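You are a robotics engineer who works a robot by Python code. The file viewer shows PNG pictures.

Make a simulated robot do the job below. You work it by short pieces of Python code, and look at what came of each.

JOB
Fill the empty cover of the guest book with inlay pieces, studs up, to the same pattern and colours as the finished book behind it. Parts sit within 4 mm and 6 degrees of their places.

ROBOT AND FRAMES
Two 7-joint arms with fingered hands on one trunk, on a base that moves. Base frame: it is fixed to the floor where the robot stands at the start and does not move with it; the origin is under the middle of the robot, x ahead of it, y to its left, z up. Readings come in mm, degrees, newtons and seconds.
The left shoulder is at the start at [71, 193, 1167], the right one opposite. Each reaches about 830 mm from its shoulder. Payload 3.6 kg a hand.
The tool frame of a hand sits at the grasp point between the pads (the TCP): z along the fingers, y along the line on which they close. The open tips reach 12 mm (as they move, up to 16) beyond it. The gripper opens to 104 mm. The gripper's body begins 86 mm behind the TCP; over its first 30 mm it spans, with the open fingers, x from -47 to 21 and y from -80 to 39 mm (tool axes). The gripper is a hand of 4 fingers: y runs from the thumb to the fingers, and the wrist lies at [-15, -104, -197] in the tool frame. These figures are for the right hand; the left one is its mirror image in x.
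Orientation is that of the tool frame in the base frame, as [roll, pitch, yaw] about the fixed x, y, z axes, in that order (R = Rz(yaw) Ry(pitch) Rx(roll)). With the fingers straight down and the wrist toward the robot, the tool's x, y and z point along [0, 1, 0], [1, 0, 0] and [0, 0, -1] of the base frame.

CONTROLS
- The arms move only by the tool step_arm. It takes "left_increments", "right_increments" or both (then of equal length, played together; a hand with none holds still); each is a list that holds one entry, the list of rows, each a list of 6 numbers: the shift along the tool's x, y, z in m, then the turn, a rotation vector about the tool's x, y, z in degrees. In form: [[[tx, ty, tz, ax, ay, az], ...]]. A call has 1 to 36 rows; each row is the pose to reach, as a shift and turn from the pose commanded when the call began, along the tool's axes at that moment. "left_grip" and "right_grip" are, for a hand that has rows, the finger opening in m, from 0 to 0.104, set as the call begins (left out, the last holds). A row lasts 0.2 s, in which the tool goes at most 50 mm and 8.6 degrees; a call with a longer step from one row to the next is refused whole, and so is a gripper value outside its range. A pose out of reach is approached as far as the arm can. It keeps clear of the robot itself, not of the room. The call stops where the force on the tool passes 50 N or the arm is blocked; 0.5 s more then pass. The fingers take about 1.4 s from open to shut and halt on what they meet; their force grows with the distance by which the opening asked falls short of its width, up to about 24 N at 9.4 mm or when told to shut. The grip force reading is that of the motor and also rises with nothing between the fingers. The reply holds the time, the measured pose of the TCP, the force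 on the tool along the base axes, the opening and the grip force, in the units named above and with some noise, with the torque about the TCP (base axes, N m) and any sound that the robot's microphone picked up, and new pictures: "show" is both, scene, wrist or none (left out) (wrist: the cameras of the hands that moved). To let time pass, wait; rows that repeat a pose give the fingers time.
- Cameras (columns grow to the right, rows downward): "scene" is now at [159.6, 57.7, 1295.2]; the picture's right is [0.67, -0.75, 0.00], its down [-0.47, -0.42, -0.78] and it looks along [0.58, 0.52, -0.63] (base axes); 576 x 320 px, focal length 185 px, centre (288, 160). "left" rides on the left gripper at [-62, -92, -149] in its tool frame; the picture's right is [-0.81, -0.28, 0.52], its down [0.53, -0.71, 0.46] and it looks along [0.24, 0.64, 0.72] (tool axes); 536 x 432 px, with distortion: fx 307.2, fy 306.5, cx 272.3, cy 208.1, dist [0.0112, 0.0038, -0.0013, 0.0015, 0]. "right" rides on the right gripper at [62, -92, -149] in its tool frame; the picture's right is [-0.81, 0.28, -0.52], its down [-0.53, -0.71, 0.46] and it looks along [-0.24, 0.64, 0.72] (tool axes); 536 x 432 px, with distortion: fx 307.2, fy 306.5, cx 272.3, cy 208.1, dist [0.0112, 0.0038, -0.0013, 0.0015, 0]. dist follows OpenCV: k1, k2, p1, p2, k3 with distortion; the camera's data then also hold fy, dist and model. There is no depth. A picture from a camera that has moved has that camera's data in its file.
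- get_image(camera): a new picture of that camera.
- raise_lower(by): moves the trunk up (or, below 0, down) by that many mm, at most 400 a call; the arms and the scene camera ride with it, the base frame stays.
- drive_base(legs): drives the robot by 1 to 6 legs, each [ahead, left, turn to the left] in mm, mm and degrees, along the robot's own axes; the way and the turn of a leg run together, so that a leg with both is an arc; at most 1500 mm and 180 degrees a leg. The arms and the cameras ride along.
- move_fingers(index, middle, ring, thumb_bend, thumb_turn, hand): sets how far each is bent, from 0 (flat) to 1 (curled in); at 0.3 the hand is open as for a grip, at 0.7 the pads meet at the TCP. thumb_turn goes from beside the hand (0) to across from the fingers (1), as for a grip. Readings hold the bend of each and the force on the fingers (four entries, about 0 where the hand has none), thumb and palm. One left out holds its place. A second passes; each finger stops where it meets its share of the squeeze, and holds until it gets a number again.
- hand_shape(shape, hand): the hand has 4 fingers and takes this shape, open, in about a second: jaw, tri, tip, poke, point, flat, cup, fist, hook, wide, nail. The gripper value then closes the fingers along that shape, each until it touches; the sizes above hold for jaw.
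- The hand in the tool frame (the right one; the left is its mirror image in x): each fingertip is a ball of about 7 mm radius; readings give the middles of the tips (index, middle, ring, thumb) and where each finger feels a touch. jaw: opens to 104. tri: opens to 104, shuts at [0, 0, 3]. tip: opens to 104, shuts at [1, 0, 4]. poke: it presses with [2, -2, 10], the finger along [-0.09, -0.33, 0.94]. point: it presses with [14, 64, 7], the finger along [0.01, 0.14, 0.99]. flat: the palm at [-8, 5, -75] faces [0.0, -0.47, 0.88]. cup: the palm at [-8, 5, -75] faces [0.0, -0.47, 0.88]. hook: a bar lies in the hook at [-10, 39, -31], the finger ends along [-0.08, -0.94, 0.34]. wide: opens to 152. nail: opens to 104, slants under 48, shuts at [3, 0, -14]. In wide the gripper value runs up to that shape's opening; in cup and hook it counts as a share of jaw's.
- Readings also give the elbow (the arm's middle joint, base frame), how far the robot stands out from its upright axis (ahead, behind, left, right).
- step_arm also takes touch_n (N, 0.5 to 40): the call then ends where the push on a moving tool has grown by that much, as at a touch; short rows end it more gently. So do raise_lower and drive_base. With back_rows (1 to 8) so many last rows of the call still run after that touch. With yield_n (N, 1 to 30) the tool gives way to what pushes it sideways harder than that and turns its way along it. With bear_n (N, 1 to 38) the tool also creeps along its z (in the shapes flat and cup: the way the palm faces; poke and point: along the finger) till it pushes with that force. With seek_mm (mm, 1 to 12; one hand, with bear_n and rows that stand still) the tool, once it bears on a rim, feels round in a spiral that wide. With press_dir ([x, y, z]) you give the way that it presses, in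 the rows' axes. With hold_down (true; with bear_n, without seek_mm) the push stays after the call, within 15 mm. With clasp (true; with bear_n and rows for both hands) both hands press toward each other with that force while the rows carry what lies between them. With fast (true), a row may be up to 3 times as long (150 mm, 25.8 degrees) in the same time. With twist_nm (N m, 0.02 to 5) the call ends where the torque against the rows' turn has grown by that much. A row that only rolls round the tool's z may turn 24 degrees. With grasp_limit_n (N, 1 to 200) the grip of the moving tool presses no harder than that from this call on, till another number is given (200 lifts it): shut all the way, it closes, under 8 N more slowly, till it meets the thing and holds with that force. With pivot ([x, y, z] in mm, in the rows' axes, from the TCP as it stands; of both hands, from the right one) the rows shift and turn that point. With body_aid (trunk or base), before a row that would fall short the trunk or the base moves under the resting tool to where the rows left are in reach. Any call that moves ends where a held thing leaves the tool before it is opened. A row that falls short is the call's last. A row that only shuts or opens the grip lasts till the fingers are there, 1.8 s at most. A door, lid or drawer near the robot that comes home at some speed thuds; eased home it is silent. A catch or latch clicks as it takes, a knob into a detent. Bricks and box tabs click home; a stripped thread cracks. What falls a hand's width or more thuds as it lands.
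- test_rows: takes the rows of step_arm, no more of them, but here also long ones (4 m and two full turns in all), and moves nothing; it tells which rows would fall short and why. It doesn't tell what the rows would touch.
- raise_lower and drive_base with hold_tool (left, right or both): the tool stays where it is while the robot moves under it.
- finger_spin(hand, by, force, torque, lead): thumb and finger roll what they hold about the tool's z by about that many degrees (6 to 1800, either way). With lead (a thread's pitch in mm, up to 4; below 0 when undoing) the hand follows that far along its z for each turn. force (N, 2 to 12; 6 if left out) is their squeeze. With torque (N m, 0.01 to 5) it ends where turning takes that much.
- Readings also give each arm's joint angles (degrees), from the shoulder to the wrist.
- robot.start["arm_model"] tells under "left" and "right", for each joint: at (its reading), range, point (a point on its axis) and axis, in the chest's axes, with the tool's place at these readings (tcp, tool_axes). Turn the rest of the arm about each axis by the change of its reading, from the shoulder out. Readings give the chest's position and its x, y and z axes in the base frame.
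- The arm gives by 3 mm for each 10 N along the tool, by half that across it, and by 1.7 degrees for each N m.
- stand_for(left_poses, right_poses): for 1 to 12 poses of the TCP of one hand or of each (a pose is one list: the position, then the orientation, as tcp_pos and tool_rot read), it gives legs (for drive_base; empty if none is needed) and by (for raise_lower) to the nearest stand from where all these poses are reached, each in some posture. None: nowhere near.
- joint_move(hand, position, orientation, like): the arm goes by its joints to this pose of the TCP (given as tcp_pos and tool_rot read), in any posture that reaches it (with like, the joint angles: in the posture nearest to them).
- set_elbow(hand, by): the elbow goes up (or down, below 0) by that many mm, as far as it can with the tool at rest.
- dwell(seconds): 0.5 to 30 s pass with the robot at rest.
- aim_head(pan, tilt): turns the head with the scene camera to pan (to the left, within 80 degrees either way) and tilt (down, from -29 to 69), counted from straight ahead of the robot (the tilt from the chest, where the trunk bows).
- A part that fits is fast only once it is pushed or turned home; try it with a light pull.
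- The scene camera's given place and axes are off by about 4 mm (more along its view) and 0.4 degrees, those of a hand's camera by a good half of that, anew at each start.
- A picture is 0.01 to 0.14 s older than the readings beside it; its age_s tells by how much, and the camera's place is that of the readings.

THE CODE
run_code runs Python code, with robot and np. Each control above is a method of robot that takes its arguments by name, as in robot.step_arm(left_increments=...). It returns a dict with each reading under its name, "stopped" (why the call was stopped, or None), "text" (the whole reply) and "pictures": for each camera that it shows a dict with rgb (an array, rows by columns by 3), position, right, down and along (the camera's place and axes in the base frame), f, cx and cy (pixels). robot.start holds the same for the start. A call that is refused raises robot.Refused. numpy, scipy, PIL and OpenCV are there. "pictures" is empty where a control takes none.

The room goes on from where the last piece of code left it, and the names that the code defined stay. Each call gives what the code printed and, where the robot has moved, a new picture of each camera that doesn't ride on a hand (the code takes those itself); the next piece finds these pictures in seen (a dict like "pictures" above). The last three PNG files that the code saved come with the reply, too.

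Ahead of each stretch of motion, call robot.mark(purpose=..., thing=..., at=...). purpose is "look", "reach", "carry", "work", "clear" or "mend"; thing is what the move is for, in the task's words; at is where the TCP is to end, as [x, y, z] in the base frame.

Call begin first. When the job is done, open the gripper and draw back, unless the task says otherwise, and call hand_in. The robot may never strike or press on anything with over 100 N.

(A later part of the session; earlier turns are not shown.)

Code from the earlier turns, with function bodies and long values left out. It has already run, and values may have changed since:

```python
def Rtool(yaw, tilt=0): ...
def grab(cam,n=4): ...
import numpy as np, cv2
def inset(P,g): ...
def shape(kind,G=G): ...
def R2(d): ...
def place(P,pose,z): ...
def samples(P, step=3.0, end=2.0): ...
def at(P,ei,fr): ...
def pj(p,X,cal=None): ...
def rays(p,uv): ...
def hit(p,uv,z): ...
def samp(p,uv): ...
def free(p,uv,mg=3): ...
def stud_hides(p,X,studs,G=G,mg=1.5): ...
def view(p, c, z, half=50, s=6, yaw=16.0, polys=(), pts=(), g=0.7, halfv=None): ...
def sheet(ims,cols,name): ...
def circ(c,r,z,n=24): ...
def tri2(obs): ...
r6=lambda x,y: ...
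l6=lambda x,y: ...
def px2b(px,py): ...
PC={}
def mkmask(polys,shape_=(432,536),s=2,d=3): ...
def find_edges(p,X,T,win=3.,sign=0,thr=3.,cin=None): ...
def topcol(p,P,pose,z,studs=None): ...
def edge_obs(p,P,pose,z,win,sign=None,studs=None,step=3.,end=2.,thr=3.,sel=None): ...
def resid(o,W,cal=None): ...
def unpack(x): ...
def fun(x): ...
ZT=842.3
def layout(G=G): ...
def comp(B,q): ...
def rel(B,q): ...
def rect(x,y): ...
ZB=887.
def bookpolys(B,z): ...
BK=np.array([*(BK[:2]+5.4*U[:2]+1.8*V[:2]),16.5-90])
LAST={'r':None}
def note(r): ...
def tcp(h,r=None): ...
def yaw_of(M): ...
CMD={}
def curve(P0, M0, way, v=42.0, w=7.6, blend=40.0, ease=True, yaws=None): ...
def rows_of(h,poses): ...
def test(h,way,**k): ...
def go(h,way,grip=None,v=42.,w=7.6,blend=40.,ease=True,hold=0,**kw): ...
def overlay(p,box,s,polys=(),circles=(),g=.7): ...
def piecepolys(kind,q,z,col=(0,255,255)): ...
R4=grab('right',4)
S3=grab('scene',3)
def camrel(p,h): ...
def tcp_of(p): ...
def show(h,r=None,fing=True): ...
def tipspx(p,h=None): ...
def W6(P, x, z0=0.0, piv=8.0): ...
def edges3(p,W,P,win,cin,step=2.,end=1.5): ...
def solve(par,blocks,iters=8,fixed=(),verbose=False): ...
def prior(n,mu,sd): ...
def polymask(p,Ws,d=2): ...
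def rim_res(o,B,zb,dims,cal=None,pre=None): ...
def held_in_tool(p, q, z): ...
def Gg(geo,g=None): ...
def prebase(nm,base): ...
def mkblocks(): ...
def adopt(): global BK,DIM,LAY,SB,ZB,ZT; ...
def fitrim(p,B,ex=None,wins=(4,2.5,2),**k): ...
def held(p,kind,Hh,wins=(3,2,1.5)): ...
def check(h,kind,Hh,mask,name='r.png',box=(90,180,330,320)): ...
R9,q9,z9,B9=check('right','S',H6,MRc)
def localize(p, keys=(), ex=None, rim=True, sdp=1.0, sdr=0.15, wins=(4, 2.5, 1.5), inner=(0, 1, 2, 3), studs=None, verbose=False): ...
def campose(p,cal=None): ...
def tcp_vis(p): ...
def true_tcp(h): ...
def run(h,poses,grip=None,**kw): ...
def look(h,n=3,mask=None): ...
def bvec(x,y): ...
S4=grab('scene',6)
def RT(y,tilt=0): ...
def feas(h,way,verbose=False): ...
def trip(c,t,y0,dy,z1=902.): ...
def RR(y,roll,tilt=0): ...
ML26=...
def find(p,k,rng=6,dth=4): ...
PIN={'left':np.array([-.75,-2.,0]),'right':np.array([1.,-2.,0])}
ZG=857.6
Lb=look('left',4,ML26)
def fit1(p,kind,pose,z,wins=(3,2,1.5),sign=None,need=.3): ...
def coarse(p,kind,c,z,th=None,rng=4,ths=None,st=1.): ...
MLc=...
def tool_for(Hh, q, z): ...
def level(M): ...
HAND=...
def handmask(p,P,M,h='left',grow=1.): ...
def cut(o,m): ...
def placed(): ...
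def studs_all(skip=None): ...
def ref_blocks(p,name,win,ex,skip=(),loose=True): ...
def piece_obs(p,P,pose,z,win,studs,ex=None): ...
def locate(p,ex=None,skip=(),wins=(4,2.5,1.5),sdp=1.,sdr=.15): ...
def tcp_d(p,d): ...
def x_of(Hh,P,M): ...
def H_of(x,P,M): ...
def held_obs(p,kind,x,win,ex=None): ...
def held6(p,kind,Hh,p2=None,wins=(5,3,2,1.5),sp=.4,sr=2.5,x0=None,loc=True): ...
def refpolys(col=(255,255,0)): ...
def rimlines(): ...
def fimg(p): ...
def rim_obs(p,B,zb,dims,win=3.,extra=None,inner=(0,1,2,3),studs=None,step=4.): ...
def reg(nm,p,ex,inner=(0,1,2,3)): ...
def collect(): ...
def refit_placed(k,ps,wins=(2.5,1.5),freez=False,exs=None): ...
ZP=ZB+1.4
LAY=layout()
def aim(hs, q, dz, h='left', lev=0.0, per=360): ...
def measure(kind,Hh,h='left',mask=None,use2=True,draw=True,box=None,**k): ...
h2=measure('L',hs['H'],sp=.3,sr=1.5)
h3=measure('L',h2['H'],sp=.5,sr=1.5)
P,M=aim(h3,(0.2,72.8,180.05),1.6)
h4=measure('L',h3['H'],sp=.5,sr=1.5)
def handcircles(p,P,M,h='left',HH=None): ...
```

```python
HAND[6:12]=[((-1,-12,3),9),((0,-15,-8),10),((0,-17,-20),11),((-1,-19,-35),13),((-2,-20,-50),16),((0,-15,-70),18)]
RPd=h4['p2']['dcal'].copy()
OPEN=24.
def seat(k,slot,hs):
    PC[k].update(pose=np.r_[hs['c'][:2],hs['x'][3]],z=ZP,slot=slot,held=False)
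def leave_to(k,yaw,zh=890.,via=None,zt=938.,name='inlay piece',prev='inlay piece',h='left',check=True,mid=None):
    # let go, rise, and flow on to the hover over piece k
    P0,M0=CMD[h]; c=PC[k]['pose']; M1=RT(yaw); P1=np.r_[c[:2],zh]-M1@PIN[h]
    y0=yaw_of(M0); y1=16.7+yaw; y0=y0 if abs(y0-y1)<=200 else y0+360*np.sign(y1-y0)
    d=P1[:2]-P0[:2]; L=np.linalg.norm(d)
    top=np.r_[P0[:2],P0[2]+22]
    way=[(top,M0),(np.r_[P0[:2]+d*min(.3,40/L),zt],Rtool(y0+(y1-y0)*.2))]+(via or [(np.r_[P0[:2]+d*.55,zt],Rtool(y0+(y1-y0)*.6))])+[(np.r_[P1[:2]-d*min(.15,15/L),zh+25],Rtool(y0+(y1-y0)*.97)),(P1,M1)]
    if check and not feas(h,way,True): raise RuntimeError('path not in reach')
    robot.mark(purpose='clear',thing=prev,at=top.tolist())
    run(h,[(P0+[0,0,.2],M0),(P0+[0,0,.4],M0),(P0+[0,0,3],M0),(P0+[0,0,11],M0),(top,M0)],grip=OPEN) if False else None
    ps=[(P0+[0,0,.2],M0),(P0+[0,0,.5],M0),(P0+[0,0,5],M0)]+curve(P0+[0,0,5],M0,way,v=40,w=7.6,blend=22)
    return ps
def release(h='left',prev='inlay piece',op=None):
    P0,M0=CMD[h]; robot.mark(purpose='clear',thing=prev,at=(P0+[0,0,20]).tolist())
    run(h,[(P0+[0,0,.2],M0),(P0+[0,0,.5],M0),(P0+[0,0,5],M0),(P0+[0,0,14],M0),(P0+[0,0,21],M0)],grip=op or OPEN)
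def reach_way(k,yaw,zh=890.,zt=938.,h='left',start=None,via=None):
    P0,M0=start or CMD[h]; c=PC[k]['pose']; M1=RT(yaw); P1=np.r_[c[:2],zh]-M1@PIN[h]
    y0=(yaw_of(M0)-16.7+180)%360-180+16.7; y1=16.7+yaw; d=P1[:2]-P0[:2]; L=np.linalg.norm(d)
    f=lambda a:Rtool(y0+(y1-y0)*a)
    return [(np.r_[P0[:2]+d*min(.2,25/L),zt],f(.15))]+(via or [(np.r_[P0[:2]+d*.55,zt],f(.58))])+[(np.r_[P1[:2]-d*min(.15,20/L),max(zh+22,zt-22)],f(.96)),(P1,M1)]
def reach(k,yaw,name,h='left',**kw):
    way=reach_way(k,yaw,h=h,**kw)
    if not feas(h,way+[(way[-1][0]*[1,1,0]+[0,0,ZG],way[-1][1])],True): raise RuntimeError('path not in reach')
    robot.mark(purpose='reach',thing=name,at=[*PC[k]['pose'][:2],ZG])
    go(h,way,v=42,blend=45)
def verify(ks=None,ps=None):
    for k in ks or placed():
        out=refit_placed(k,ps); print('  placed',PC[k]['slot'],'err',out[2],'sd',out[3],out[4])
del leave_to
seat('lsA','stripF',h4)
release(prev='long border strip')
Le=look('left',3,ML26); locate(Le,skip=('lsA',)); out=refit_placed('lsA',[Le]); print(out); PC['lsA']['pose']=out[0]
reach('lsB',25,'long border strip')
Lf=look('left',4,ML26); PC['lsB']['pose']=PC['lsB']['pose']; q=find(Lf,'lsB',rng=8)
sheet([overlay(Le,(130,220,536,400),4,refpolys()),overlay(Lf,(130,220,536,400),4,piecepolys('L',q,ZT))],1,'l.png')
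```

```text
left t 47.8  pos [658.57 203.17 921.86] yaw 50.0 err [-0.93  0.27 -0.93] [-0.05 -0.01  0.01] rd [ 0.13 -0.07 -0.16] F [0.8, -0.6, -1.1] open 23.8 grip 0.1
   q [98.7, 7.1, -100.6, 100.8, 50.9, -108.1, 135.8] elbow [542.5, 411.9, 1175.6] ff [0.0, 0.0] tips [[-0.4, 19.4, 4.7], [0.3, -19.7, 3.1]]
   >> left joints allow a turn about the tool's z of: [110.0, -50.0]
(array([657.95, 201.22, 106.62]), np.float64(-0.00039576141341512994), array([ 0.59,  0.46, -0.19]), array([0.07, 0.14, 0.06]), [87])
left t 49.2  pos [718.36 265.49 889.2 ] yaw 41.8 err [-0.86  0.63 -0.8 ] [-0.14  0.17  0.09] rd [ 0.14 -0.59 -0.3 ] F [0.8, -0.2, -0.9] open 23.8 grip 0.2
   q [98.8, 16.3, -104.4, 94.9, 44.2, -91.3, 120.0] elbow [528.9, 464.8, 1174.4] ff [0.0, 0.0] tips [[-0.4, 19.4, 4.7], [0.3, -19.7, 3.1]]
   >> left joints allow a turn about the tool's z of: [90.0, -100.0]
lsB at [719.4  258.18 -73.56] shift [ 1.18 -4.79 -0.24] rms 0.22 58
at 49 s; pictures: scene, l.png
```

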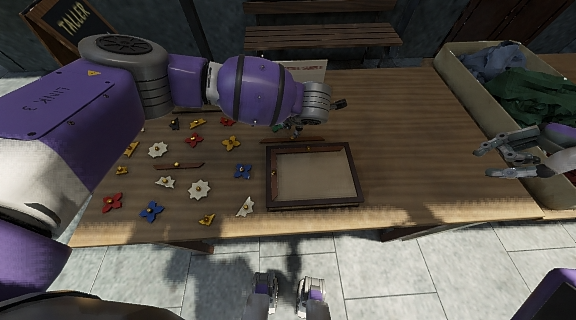

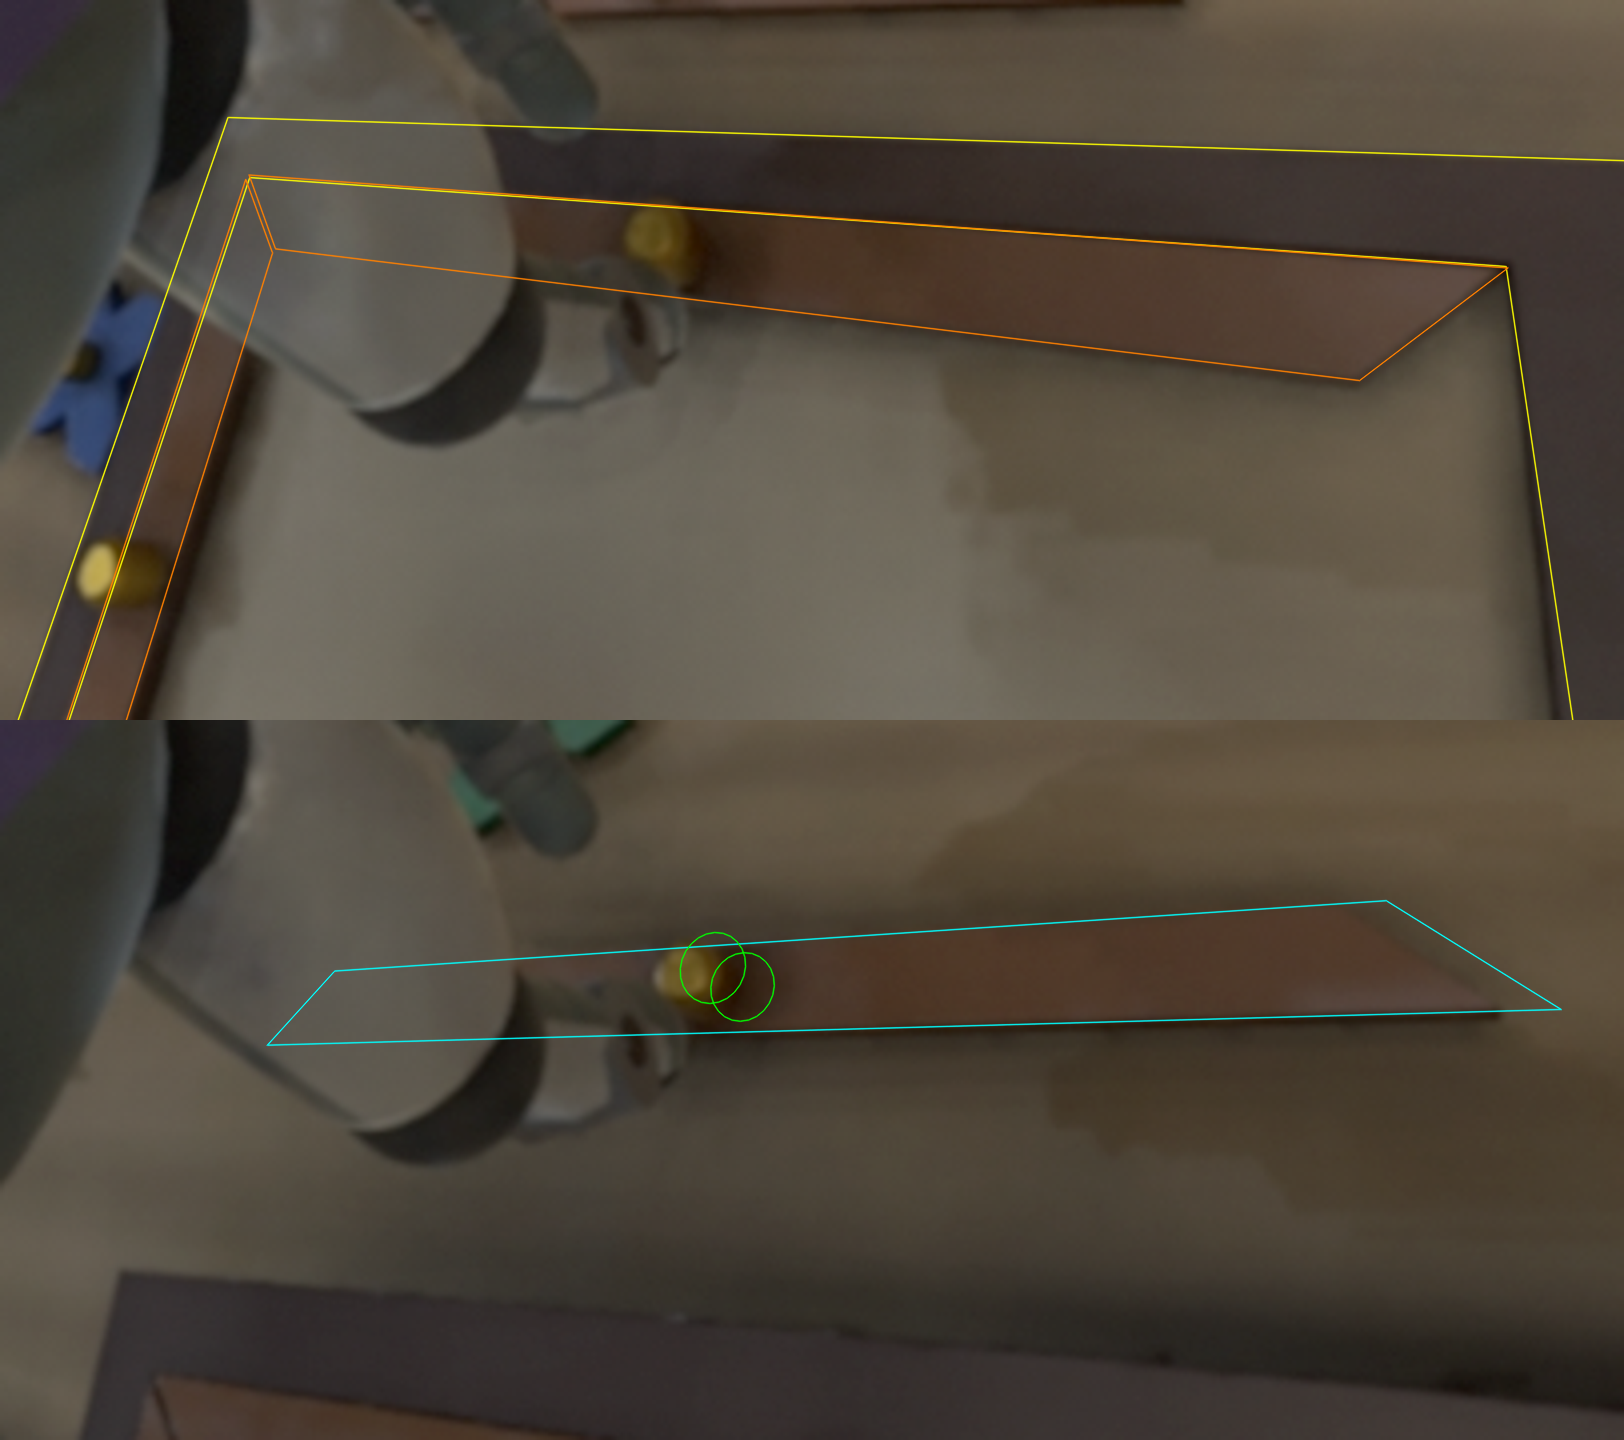

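```python
FT=np.array([[.55,.55,.55],[2.,-2.,0],[-.5,-.5,1.]],'f4')
def fimg(p):
    if '_f3' not in p: p['_f3']=np.ascontiguousarray(p['rgb'].astype('f4')@FT.T)
    return p['_f3']
src=open('lib2.py').read(); a=src.index('def find_edges'); b=src.index('def topcol')
exec(src[a:b].replace('sg*D.sum(2)<0','sg*D[...,0]<0'))
def coarse(p,kind,c,z,th=None,rng=4,ths=None,st=1.):
    P=shape(kind); ei,fr=samples(P,2.,1.); Xi=at(inset(P,1.2),ei,fr); Xo=at(inset(P,-1.2),ei,fr)
    wt=np.where(ei%2==1,4.,1.) if kind in 'LS' else np.ones(len(ei))
    per={'s':45,'c':90}.get(kind,360); best=(-1e9,None)
    if ths is None: ths=np.arange(0,per,3.) if th is None else th+np.arange(-4,4.1,1)
    dd=np.array([(i,j) for i in np.arange(-rng,rng+.1,st) for j in np.arange(-rng,rng+.1,st)]); d3=np.c_[dd,np.zeros(len(dd))][:,None]
    for t in ths:
        A=place(Xi,(*c[:2],t),z)[None]+d3;B=place(Xo,(*c[:2],t),z)[None]+d3
        ua=pj(p,A.reshape(-1,3));ub=pj(p,B.reshape(-1,3)); ok=(free(p,ua)&free(p,ub)).reshape(len(dd),-1)[...,None]
        a=samp(p,ua).reshape(len(dd),-1,3);b=samp(p,ub).reshape(len(dd),-1,3)
        if kind in 'LS': s_=np.clip(a[...,1]-b[...,1],-25,25)
        else:
            nn=np.maximum(ok.sum(1,keepdims=True),1); ci=(a*ok).sum(1,keepdims=True)/nn
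            s_=np.minimum(np.linalg.norm(b-ci,axis=2),80)-np.minimum(np.linalg.norm(a-ci,axis=2),80)
        w=ok[...,0]*wt; sc=(s_*w).sum(1)/np.maximum(w.sum(1),wt.sum()*.3); k=sc.argmax()
        if sc[k]>best[0]: best=(sc[k],np.array([*(np.array(c[:2])+dd[k]),t]))
    return best[1]
q=find(Lf,'lsB',rng=8); q_=find(Lb,'lsA',rng=1) if False else None
overlay(Lf,(230,240,536,340),5,piecepolys('L',q,ZT)).save('l.png')
```

```text
lsB at [717.85 263.27 -73.55] shift [-0.37  0.3  -0.22] rms 0.30 90
at 49 s; pictures: l.png
```

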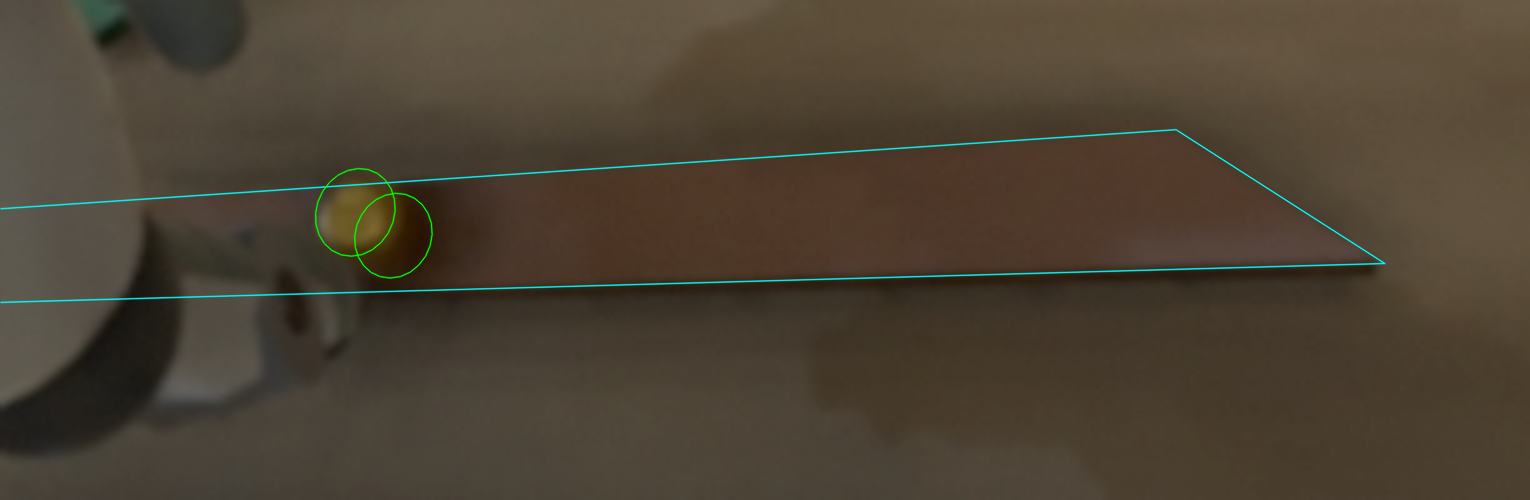

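```python
PIN['left']=np.array([-.2,-1.,0]); ZG=857.2
def grasp(k,p,q,h='left',force=6):
    d=PC[k]; d['pose']=q.copy(); Pm,Mm=p['tcp']; P0,M0=CMD[h]
    M=level(M0); Pd=np.r_[q[:2],0]-M@PIN[h]; P=P0+(Pd-Pm); P[2]=ZG+.5*(P0[2]-Pm[2])
    go(h,[(P+[0,0,14],M),(P,M)],v=15,blend=4)
    p1=look(h,3,ML26); q1=find(p1,k,rng=3,dth=2)
    off=held_in_tool(p1,q1,ZT)[0] if q1 is not None else None; print('stud in tool',off)
    if off is None or abs(off[0]-PIN[h][0])>2 or abs(off[1]-PIN[h][1])>3.5 or abs(off[2]-11.8)>2:
        overlay(p1,(200,180,440,360),6,piecepolys(d['kind'],q if q1 is None else q1,ZT)).save('l.png'); raise RuntimeError('stud not between the tips')
    run(h,[CMD[h]],grip=0,grasp_limit_n=force)
    p2=look(h,4,MLc); d['pose']=q1; q2=coarse(p2,d['kind'],q1,ZT,rng=3,st=.75,ths=q1[2]+np.linspace(-6,6,9)); q2,o,rms=fit1(p2,d['kind'],q2,ZT,need=.15)
    if q2 is None or not 4<LAST['r'][h+'_opening']<14:
        overlay(p2,(200,180,440,360),6).save('l.png'); raise RuntimeError('grip doubtful')
    Hh=held_in_tool(p2,q2,ZT); d['held']=True
    print('gripped: moved',q2-q1,'in tool',Hh[0],'rms %.2f'%rms,'touch',[LAST['r'][h+'_touch'][i] for i in (0,3)])
    bx=(240,210,520,350) if d['kind'] in 'LS' else (210,190,390,350)
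    sheet([overlay(p1,bx,4,piecepolys(d['kind'],q1,ZT)),overlay(p2,bx,4,piecepolys(d['kind'],q2,ZT))],1 if d['kind'] in 'LS' else 2,'s.png')
    return Hh
PER={'s':45,'c':90}
def carry_way(k,Hh,slot,off,yaw,dz=10.,zt=938.,h='left',via=None):
    kind,q,_=LAY[slot]; per=PER.get(kind,360); t=comp(BK,np.array(q)+off); P0,M0=CMD[h]
    best=None
    for j in range(int(360/per)):
        Pt,Mt=tool_for(Hh,t+[0,0,j*per],ZB+dz); y=(yaw_of(Mt)-16.7-yaw+180)%360-180
        if best is None or abs(y)<abs(best[0]): best=(y,Pt,level(Mt))
    y1=yaw+best[0]; Pt,Mt=best[1:]; y0=(yaw_of(M0)-16.7+180)%360-180; f=lambda a:RT(y0+(y1-y0)*a)
    d=Pt[:2]-P0[:2]; L=np.linalg.norm(d); print('turn',round(y0),'->',round(y1))
    return [(P0+[0,0,45],M0),(np.r_[P0[:2]+d*min(.25,50/L),zt],f(.12))]+(via or [(np.r_[P0[:2]+d*.6,zt+3],f(.62))])+[(np.r_[Pt[:2]-d*min(.08,10/L),zt-3],f(.99)),(Pt,Mt)]
def carry(k,Hh,slot,off,yaw,name,h='left',**kw):
    way=carry_way(k,Hh,slot,np.array(off,float),yaw,h=h,**kw)
    if not feas(h,way+[(way[-1][0]-[0,0,10],way[-1][1])],True): raise RuntimeError('path not in reach')
    robot.mark(purpose='carry',thing=name,at=(way[-1][0]-[0,0,8.6]).tolist())
    go(h,way,v=38,w=7.2,blend=35)
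Hh=grasp('lsB',Lf,q)
carry('lsB',Hh,'stripN',(0.3,.3,0),25,'long border strip')
h1=measure('L',Hh,sp=.6); print(LAY['stripN'])
```

```text
left t 50.5  pos [718.44 262.96 857.98] yaw 41.8 err [-0.67 -0.66  0.48] [-0.14  0.1   0.06] rd [-0.24 -0.36  0.42] F [-0.6, -0.2, 0.7] open 23.8 grip 0.2
   q [95.1, 15.0, -105.7, 91.1, 41.0, -88.8, 120.5] elbow [525.0, 456.8, 1155.4] ff [0.0, 0.0] tips [[-0.4, 19.4, 4.7], [0.3, -19.7, 3.1]]
   >> left joints allow a turn about the tool's z of: [90.0, -90.0]
lsB at [717.97 262.17 -73.57] shift [ 0.12 -1.1  -0.03] rms 0.42 78
stud in tool [-0.27 -0.83 12.6 ]
left t 52.0  pos [718.56 263.23 858.23] yaw 41.8 err [-0.38 -0.22  0.61] [-0.1   0.06  0.06] rd [-0.26 -0.33  0.37] F [-0.1, 0.9, -0.7] open 5.5 grip 6.3
   q [95.2, 15.0, -105.7, 91.2, 41.0, -88.8, 120.6] elbow [523.8, 457.0, 1152.4] ff [5.7, 5.8] tips [[-0.7, 8.6, 5.5], [0.3, -13.2, 3.1]]
   >> left joints allow a turn about the tool's z of: [90.0, -90.0]
gripped: moved [-1.2   0.06  0.46] in tool [ 0.45 -1.97 12.86] rms 0.46 touch [[0.3, 4.4, 4.9], [1.2, -7.1, 2.7]]
turn 25 -> 25
left t 54.5  pos [521.76 161.09 911.92] yaw 41.8 err [-0.61  0.06  0.06] [ 0.17 -0.09  0.09] rd [ 0.44 -0.49  0.08] F [0.0, -0.6, -0.3] open 4.3 grip 6.3
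   q [98.1, -2.3, -109.6, 120.2, 56.5, -115.2, 158.3] elbow [545.7, 363.3, 1167.5] ff [5.9, 5.9] tips [[-1.5, 8.5, 5.3], [0.3, -13.2, 3.1]]
   >> left joints allow a turn about the tool's z of: [250.0, -10.0]
held rel [ -0.01 -71.68   0.53] dz 11.32 tilt(book xy) [-0.06 -0.47] sd [0.17 0.16 0.33 0.08 0.33 0.67] n 118 104 rms 0.22 | slip [ 0.04 -0.41 -1.23  0.47 -0.62 -0.53] dcal [-0.16 -0.75  0.44]
('L', (0, -71.625, 0), 'b')
at 54 s; pictures: scene, s.png, l.png, r.png
```

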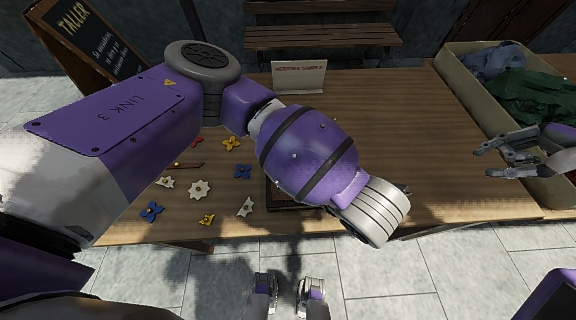

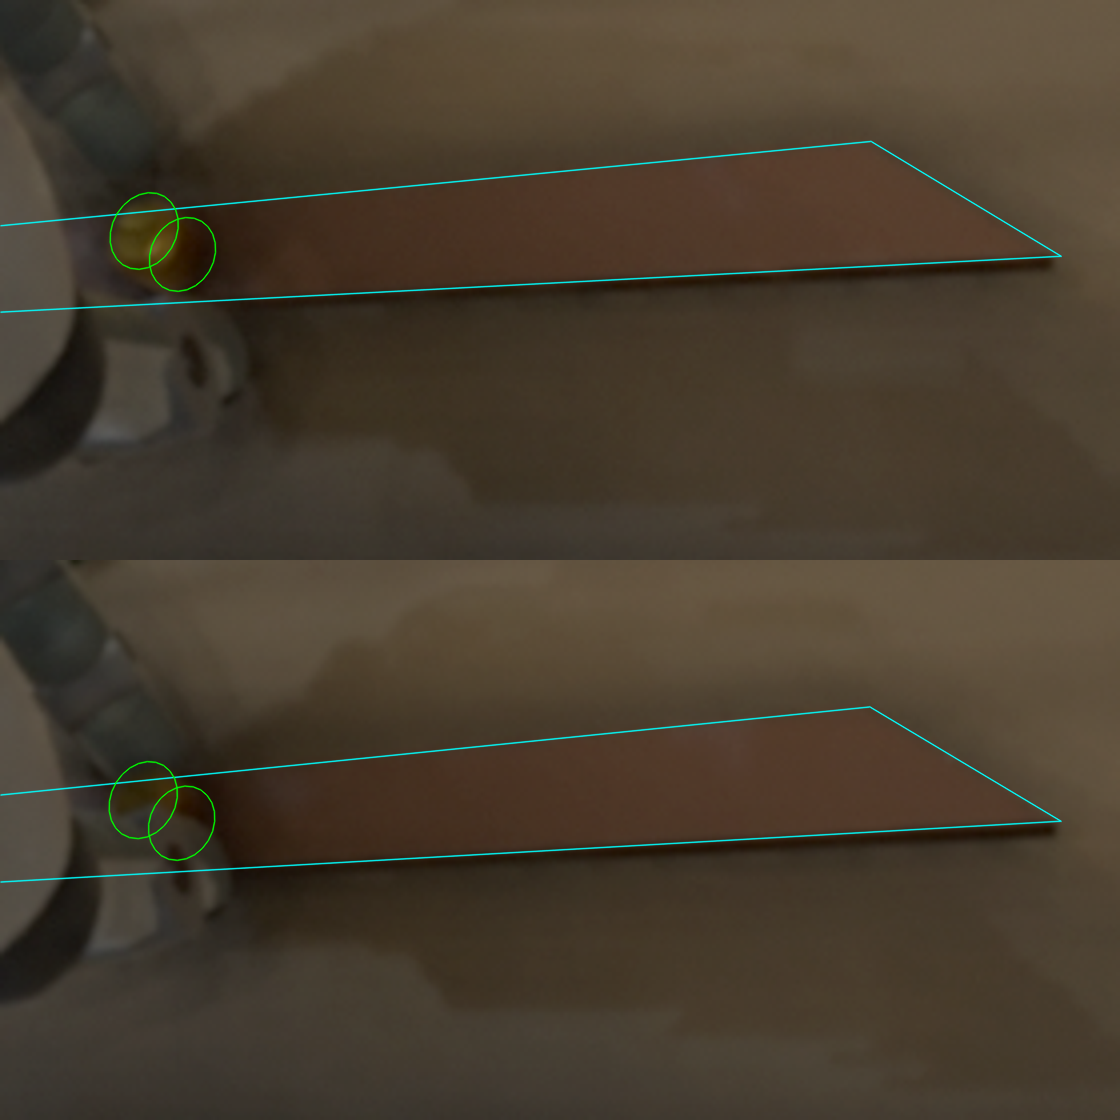

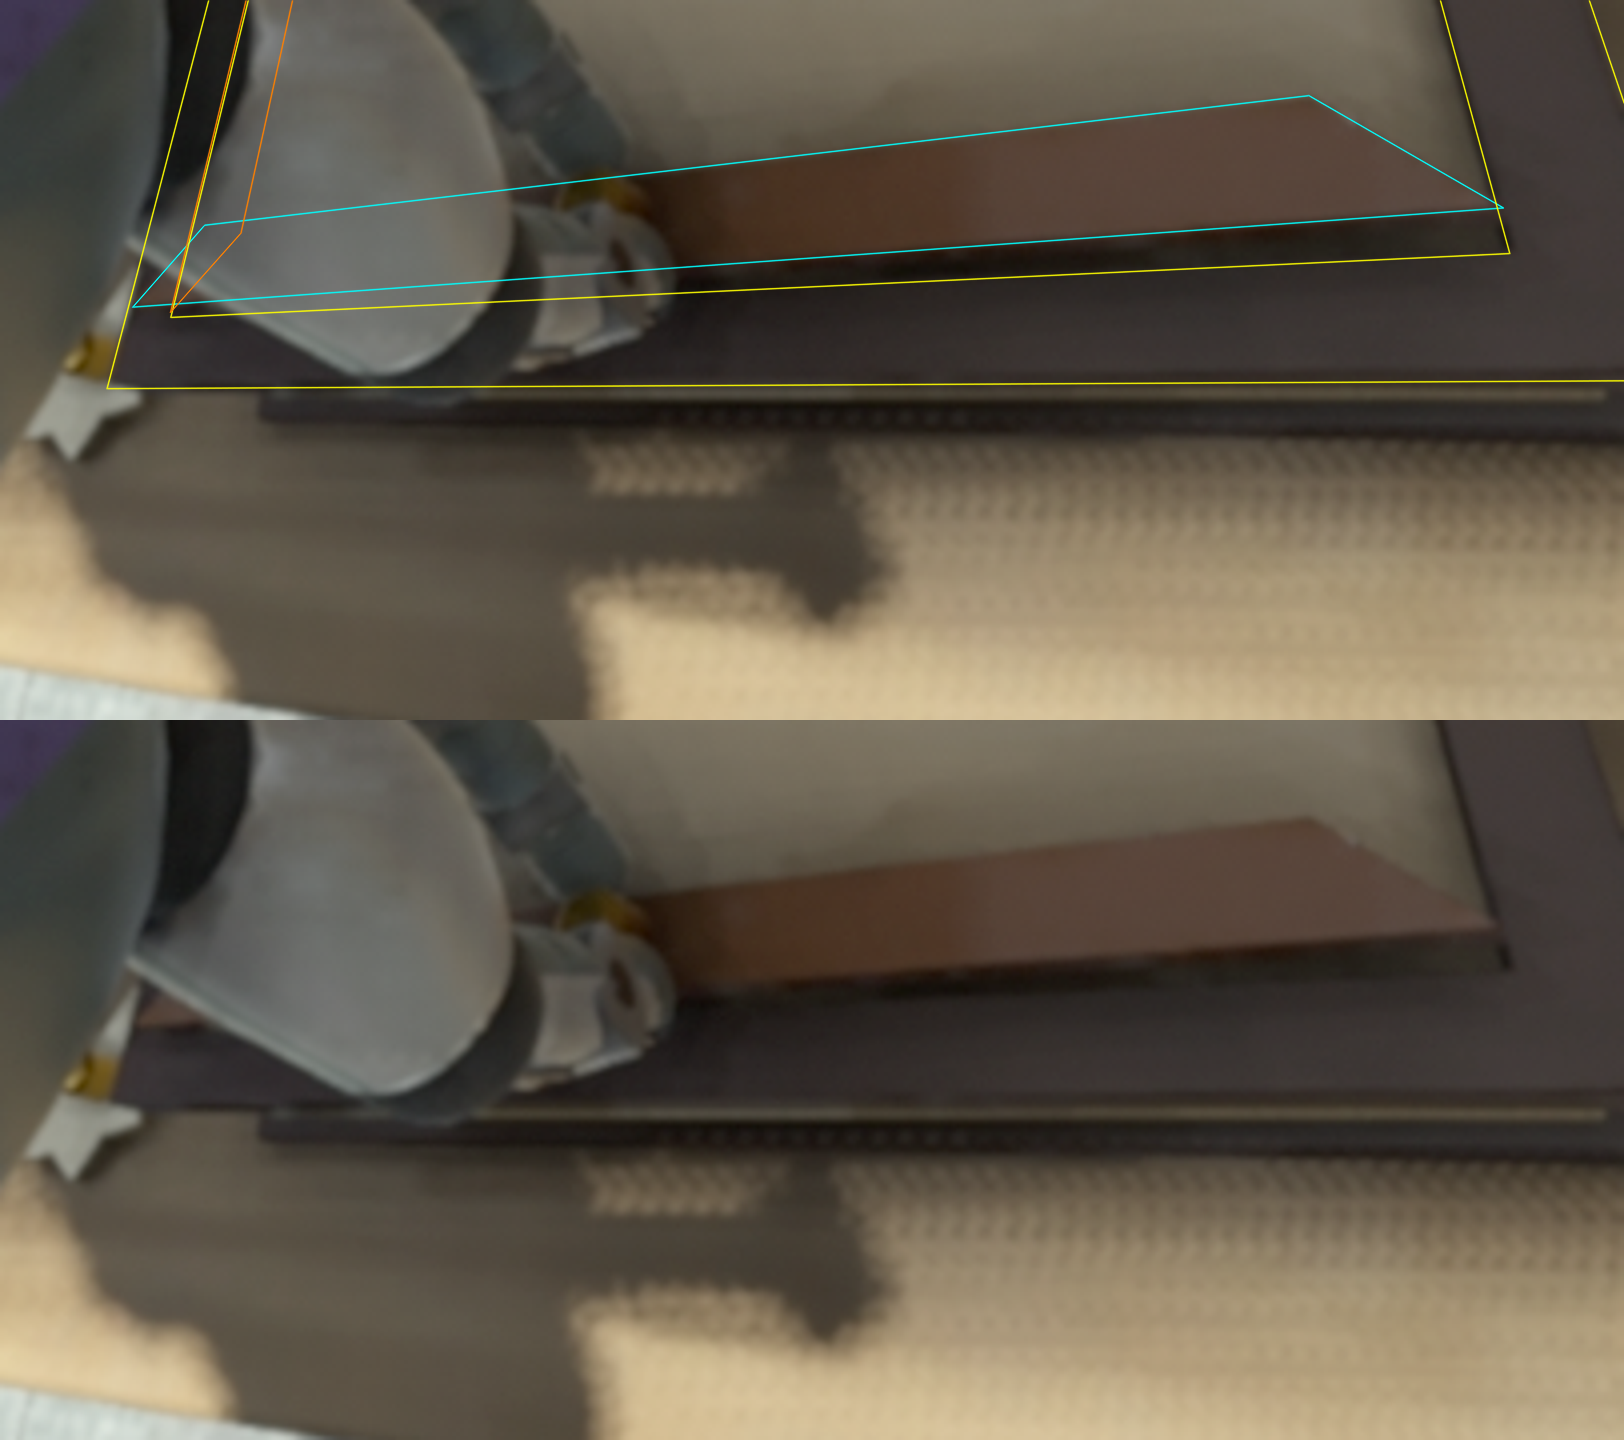

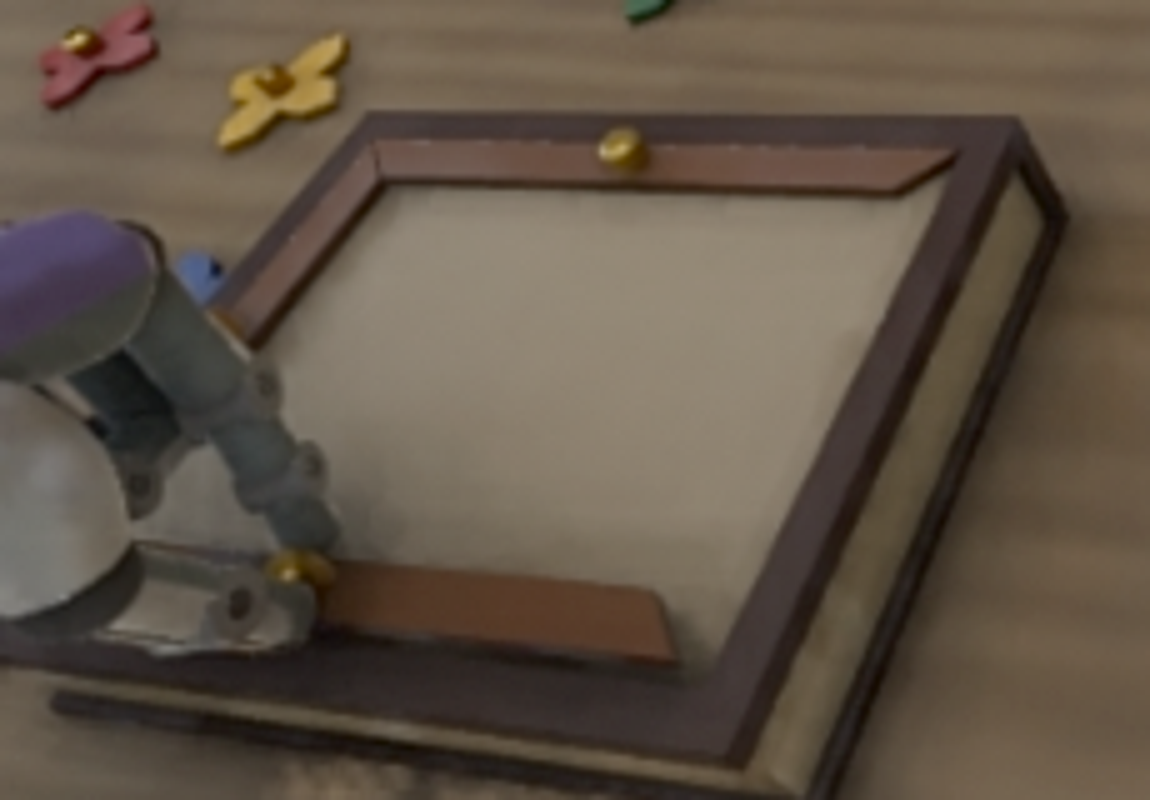

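```python
def setdown(hs,q,kind,dz=1.3,h='left',lev=0.,touch=2.):
    P,M=aim(hs,q,dz,h,lev,PER.get(kind,360)); top=hs['c'][2]-ZB-dz
    ps=[(P+[0,0,top-1.5],M)] if top>7.5 else []
    ps+=[(P+[0,0,z],M) for z in (6.2,4.6,3.1,1.8,.8,0) if z<top-(2 if ps else .3) or z==0]
    return run(h,ps,touch_n=touch)
setdown(h1,(0.3,-71.5,.1),'L')
h2=measure('L',h1['H'],sp=.5,sr=1.5)
```

```text
left t 56.2  pos [522.24 161.86 901.12] yaw 41.3 err [-0.03  1.05 -0.76] [ 0.02  0.04 -0.01] rd [ 0.16 -0.06 -0.12] F [0.6, 0.4, 0.8] open 4.2 grip 5.9
   q [96.4, -2.0, -110.3, 119.3, 54.1, -115.0, 157.0] elbow [540.0, 366.3, 1155.2] ff [5.9, 6.0] tips [[-1.5, 8.5, 5.3], [0.3, -13.2, 3.1]]
   >> left joints allow a turn about the tool's z of: [250.0, -10.0]
held rel [  0.6  -70.88  -0.15] dz 1.15 tilt(book xy) [-0.92 -0.51] sd [0.17 0.15 0.37 0.09 0.32 0.61] n 117 104 rms 0.25 | slip [-0.05  0.12 -0.25  0.78  0.29  0.21] dcal [ 0.81 -1.04 -0.43]
at 56 s; pictures: scene, l.png, r.png
```

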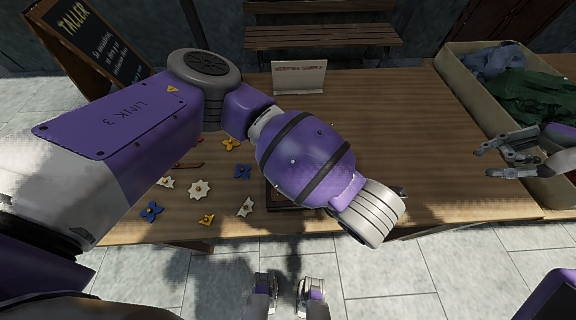

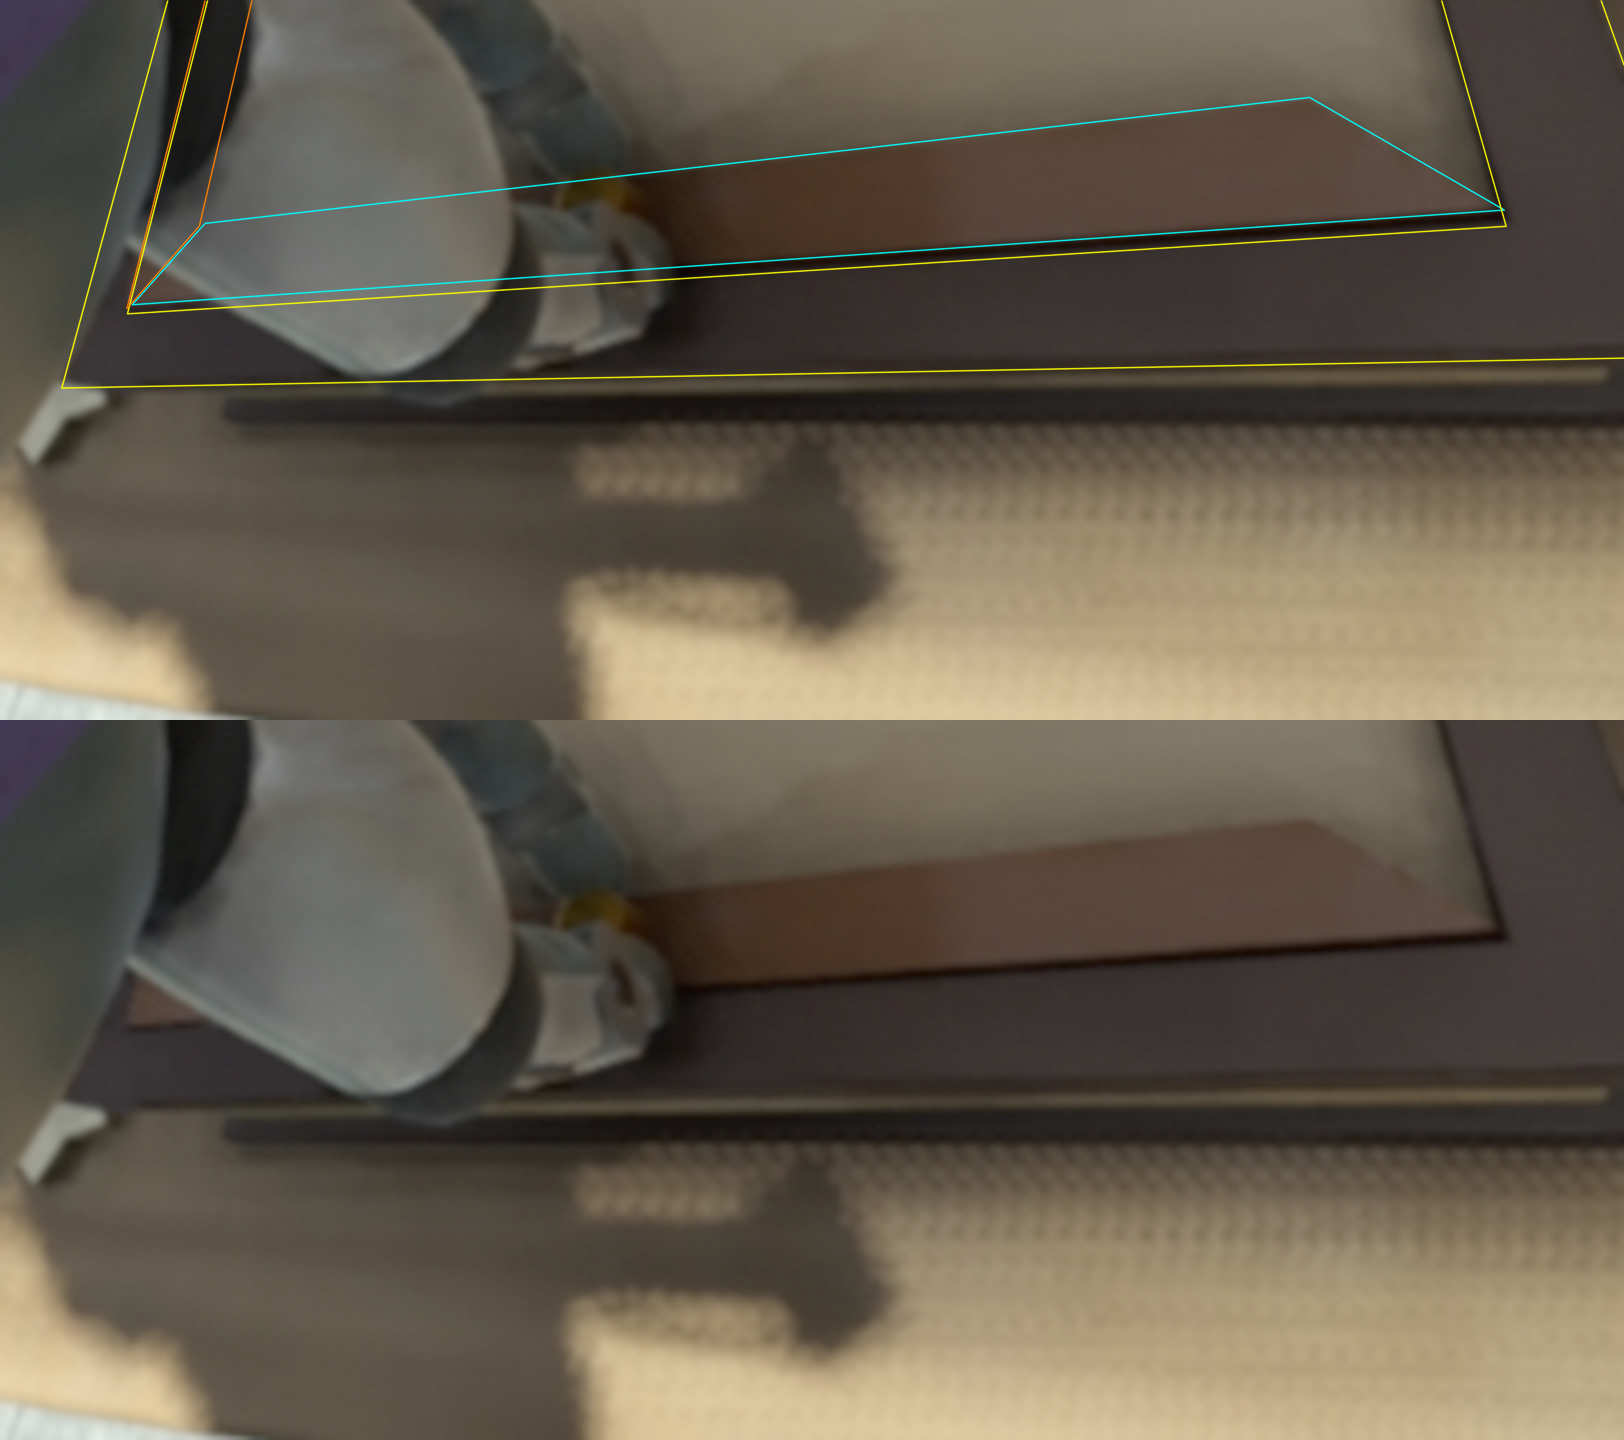

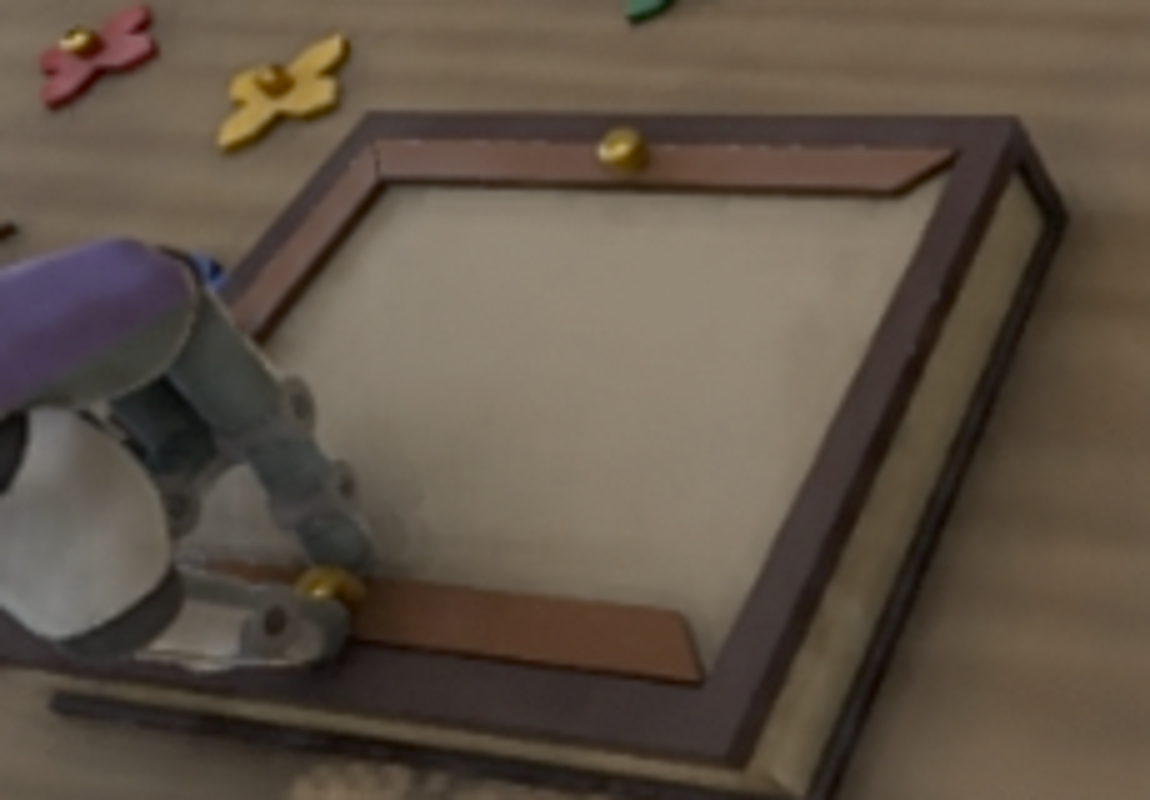

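```python
robot.mark(purpose='work',thing='long border strip against the near rim',at=(CMD['left'][0]+bvec(0,-2)).tolist())
P,M=aim(h2,(0.3,-73.0,0),1.8)
go('left',[(P,M)],v=1.1,ease=False,hold=2)
print(LAST['r'].get('left_mean force'))
h3=measure('L',h2['H'],sp=.5,sr=1.5)
```

```text
left t 57.2  pos [521.45 160.46 902.31] yaw 41.4 err [ 1.31 -0.29 -0.03] [ 0.02 -0.02 -0.14] rd [ 0.55  0.54 -0.21] F [1.7, -0.4, -1.4] open 3.9 grip 6.6
   q [96.3, -2.2, -110.2, 119.6, 54.2, -115.3, 157.3] elbow [541.1, 366.2, 1158.5] ff [7.1, 5.4] tips [[-1.5, 8.5, 5.3], [-0.3, -12.3, 2.4]]
   >> left joints allow a turn about the tool's z of: [250.0, -10.0]
[1.8, 0.32, -0.87]
held rel [  0.44 -71.87  -0.06] dz 2.13 tilt(book xy) [ 0.85 -0.54] sd [0.18 0.16 0.36 0.09 0.33 0.65] n 116 103 rms 0.30 | slip [-0.11  0.28 -0.18 -1.54 -0.75 -0.12] dcal [-0.05 -0.24  0.28]
at 57 s; pictures: scene, l.png, r.png
```

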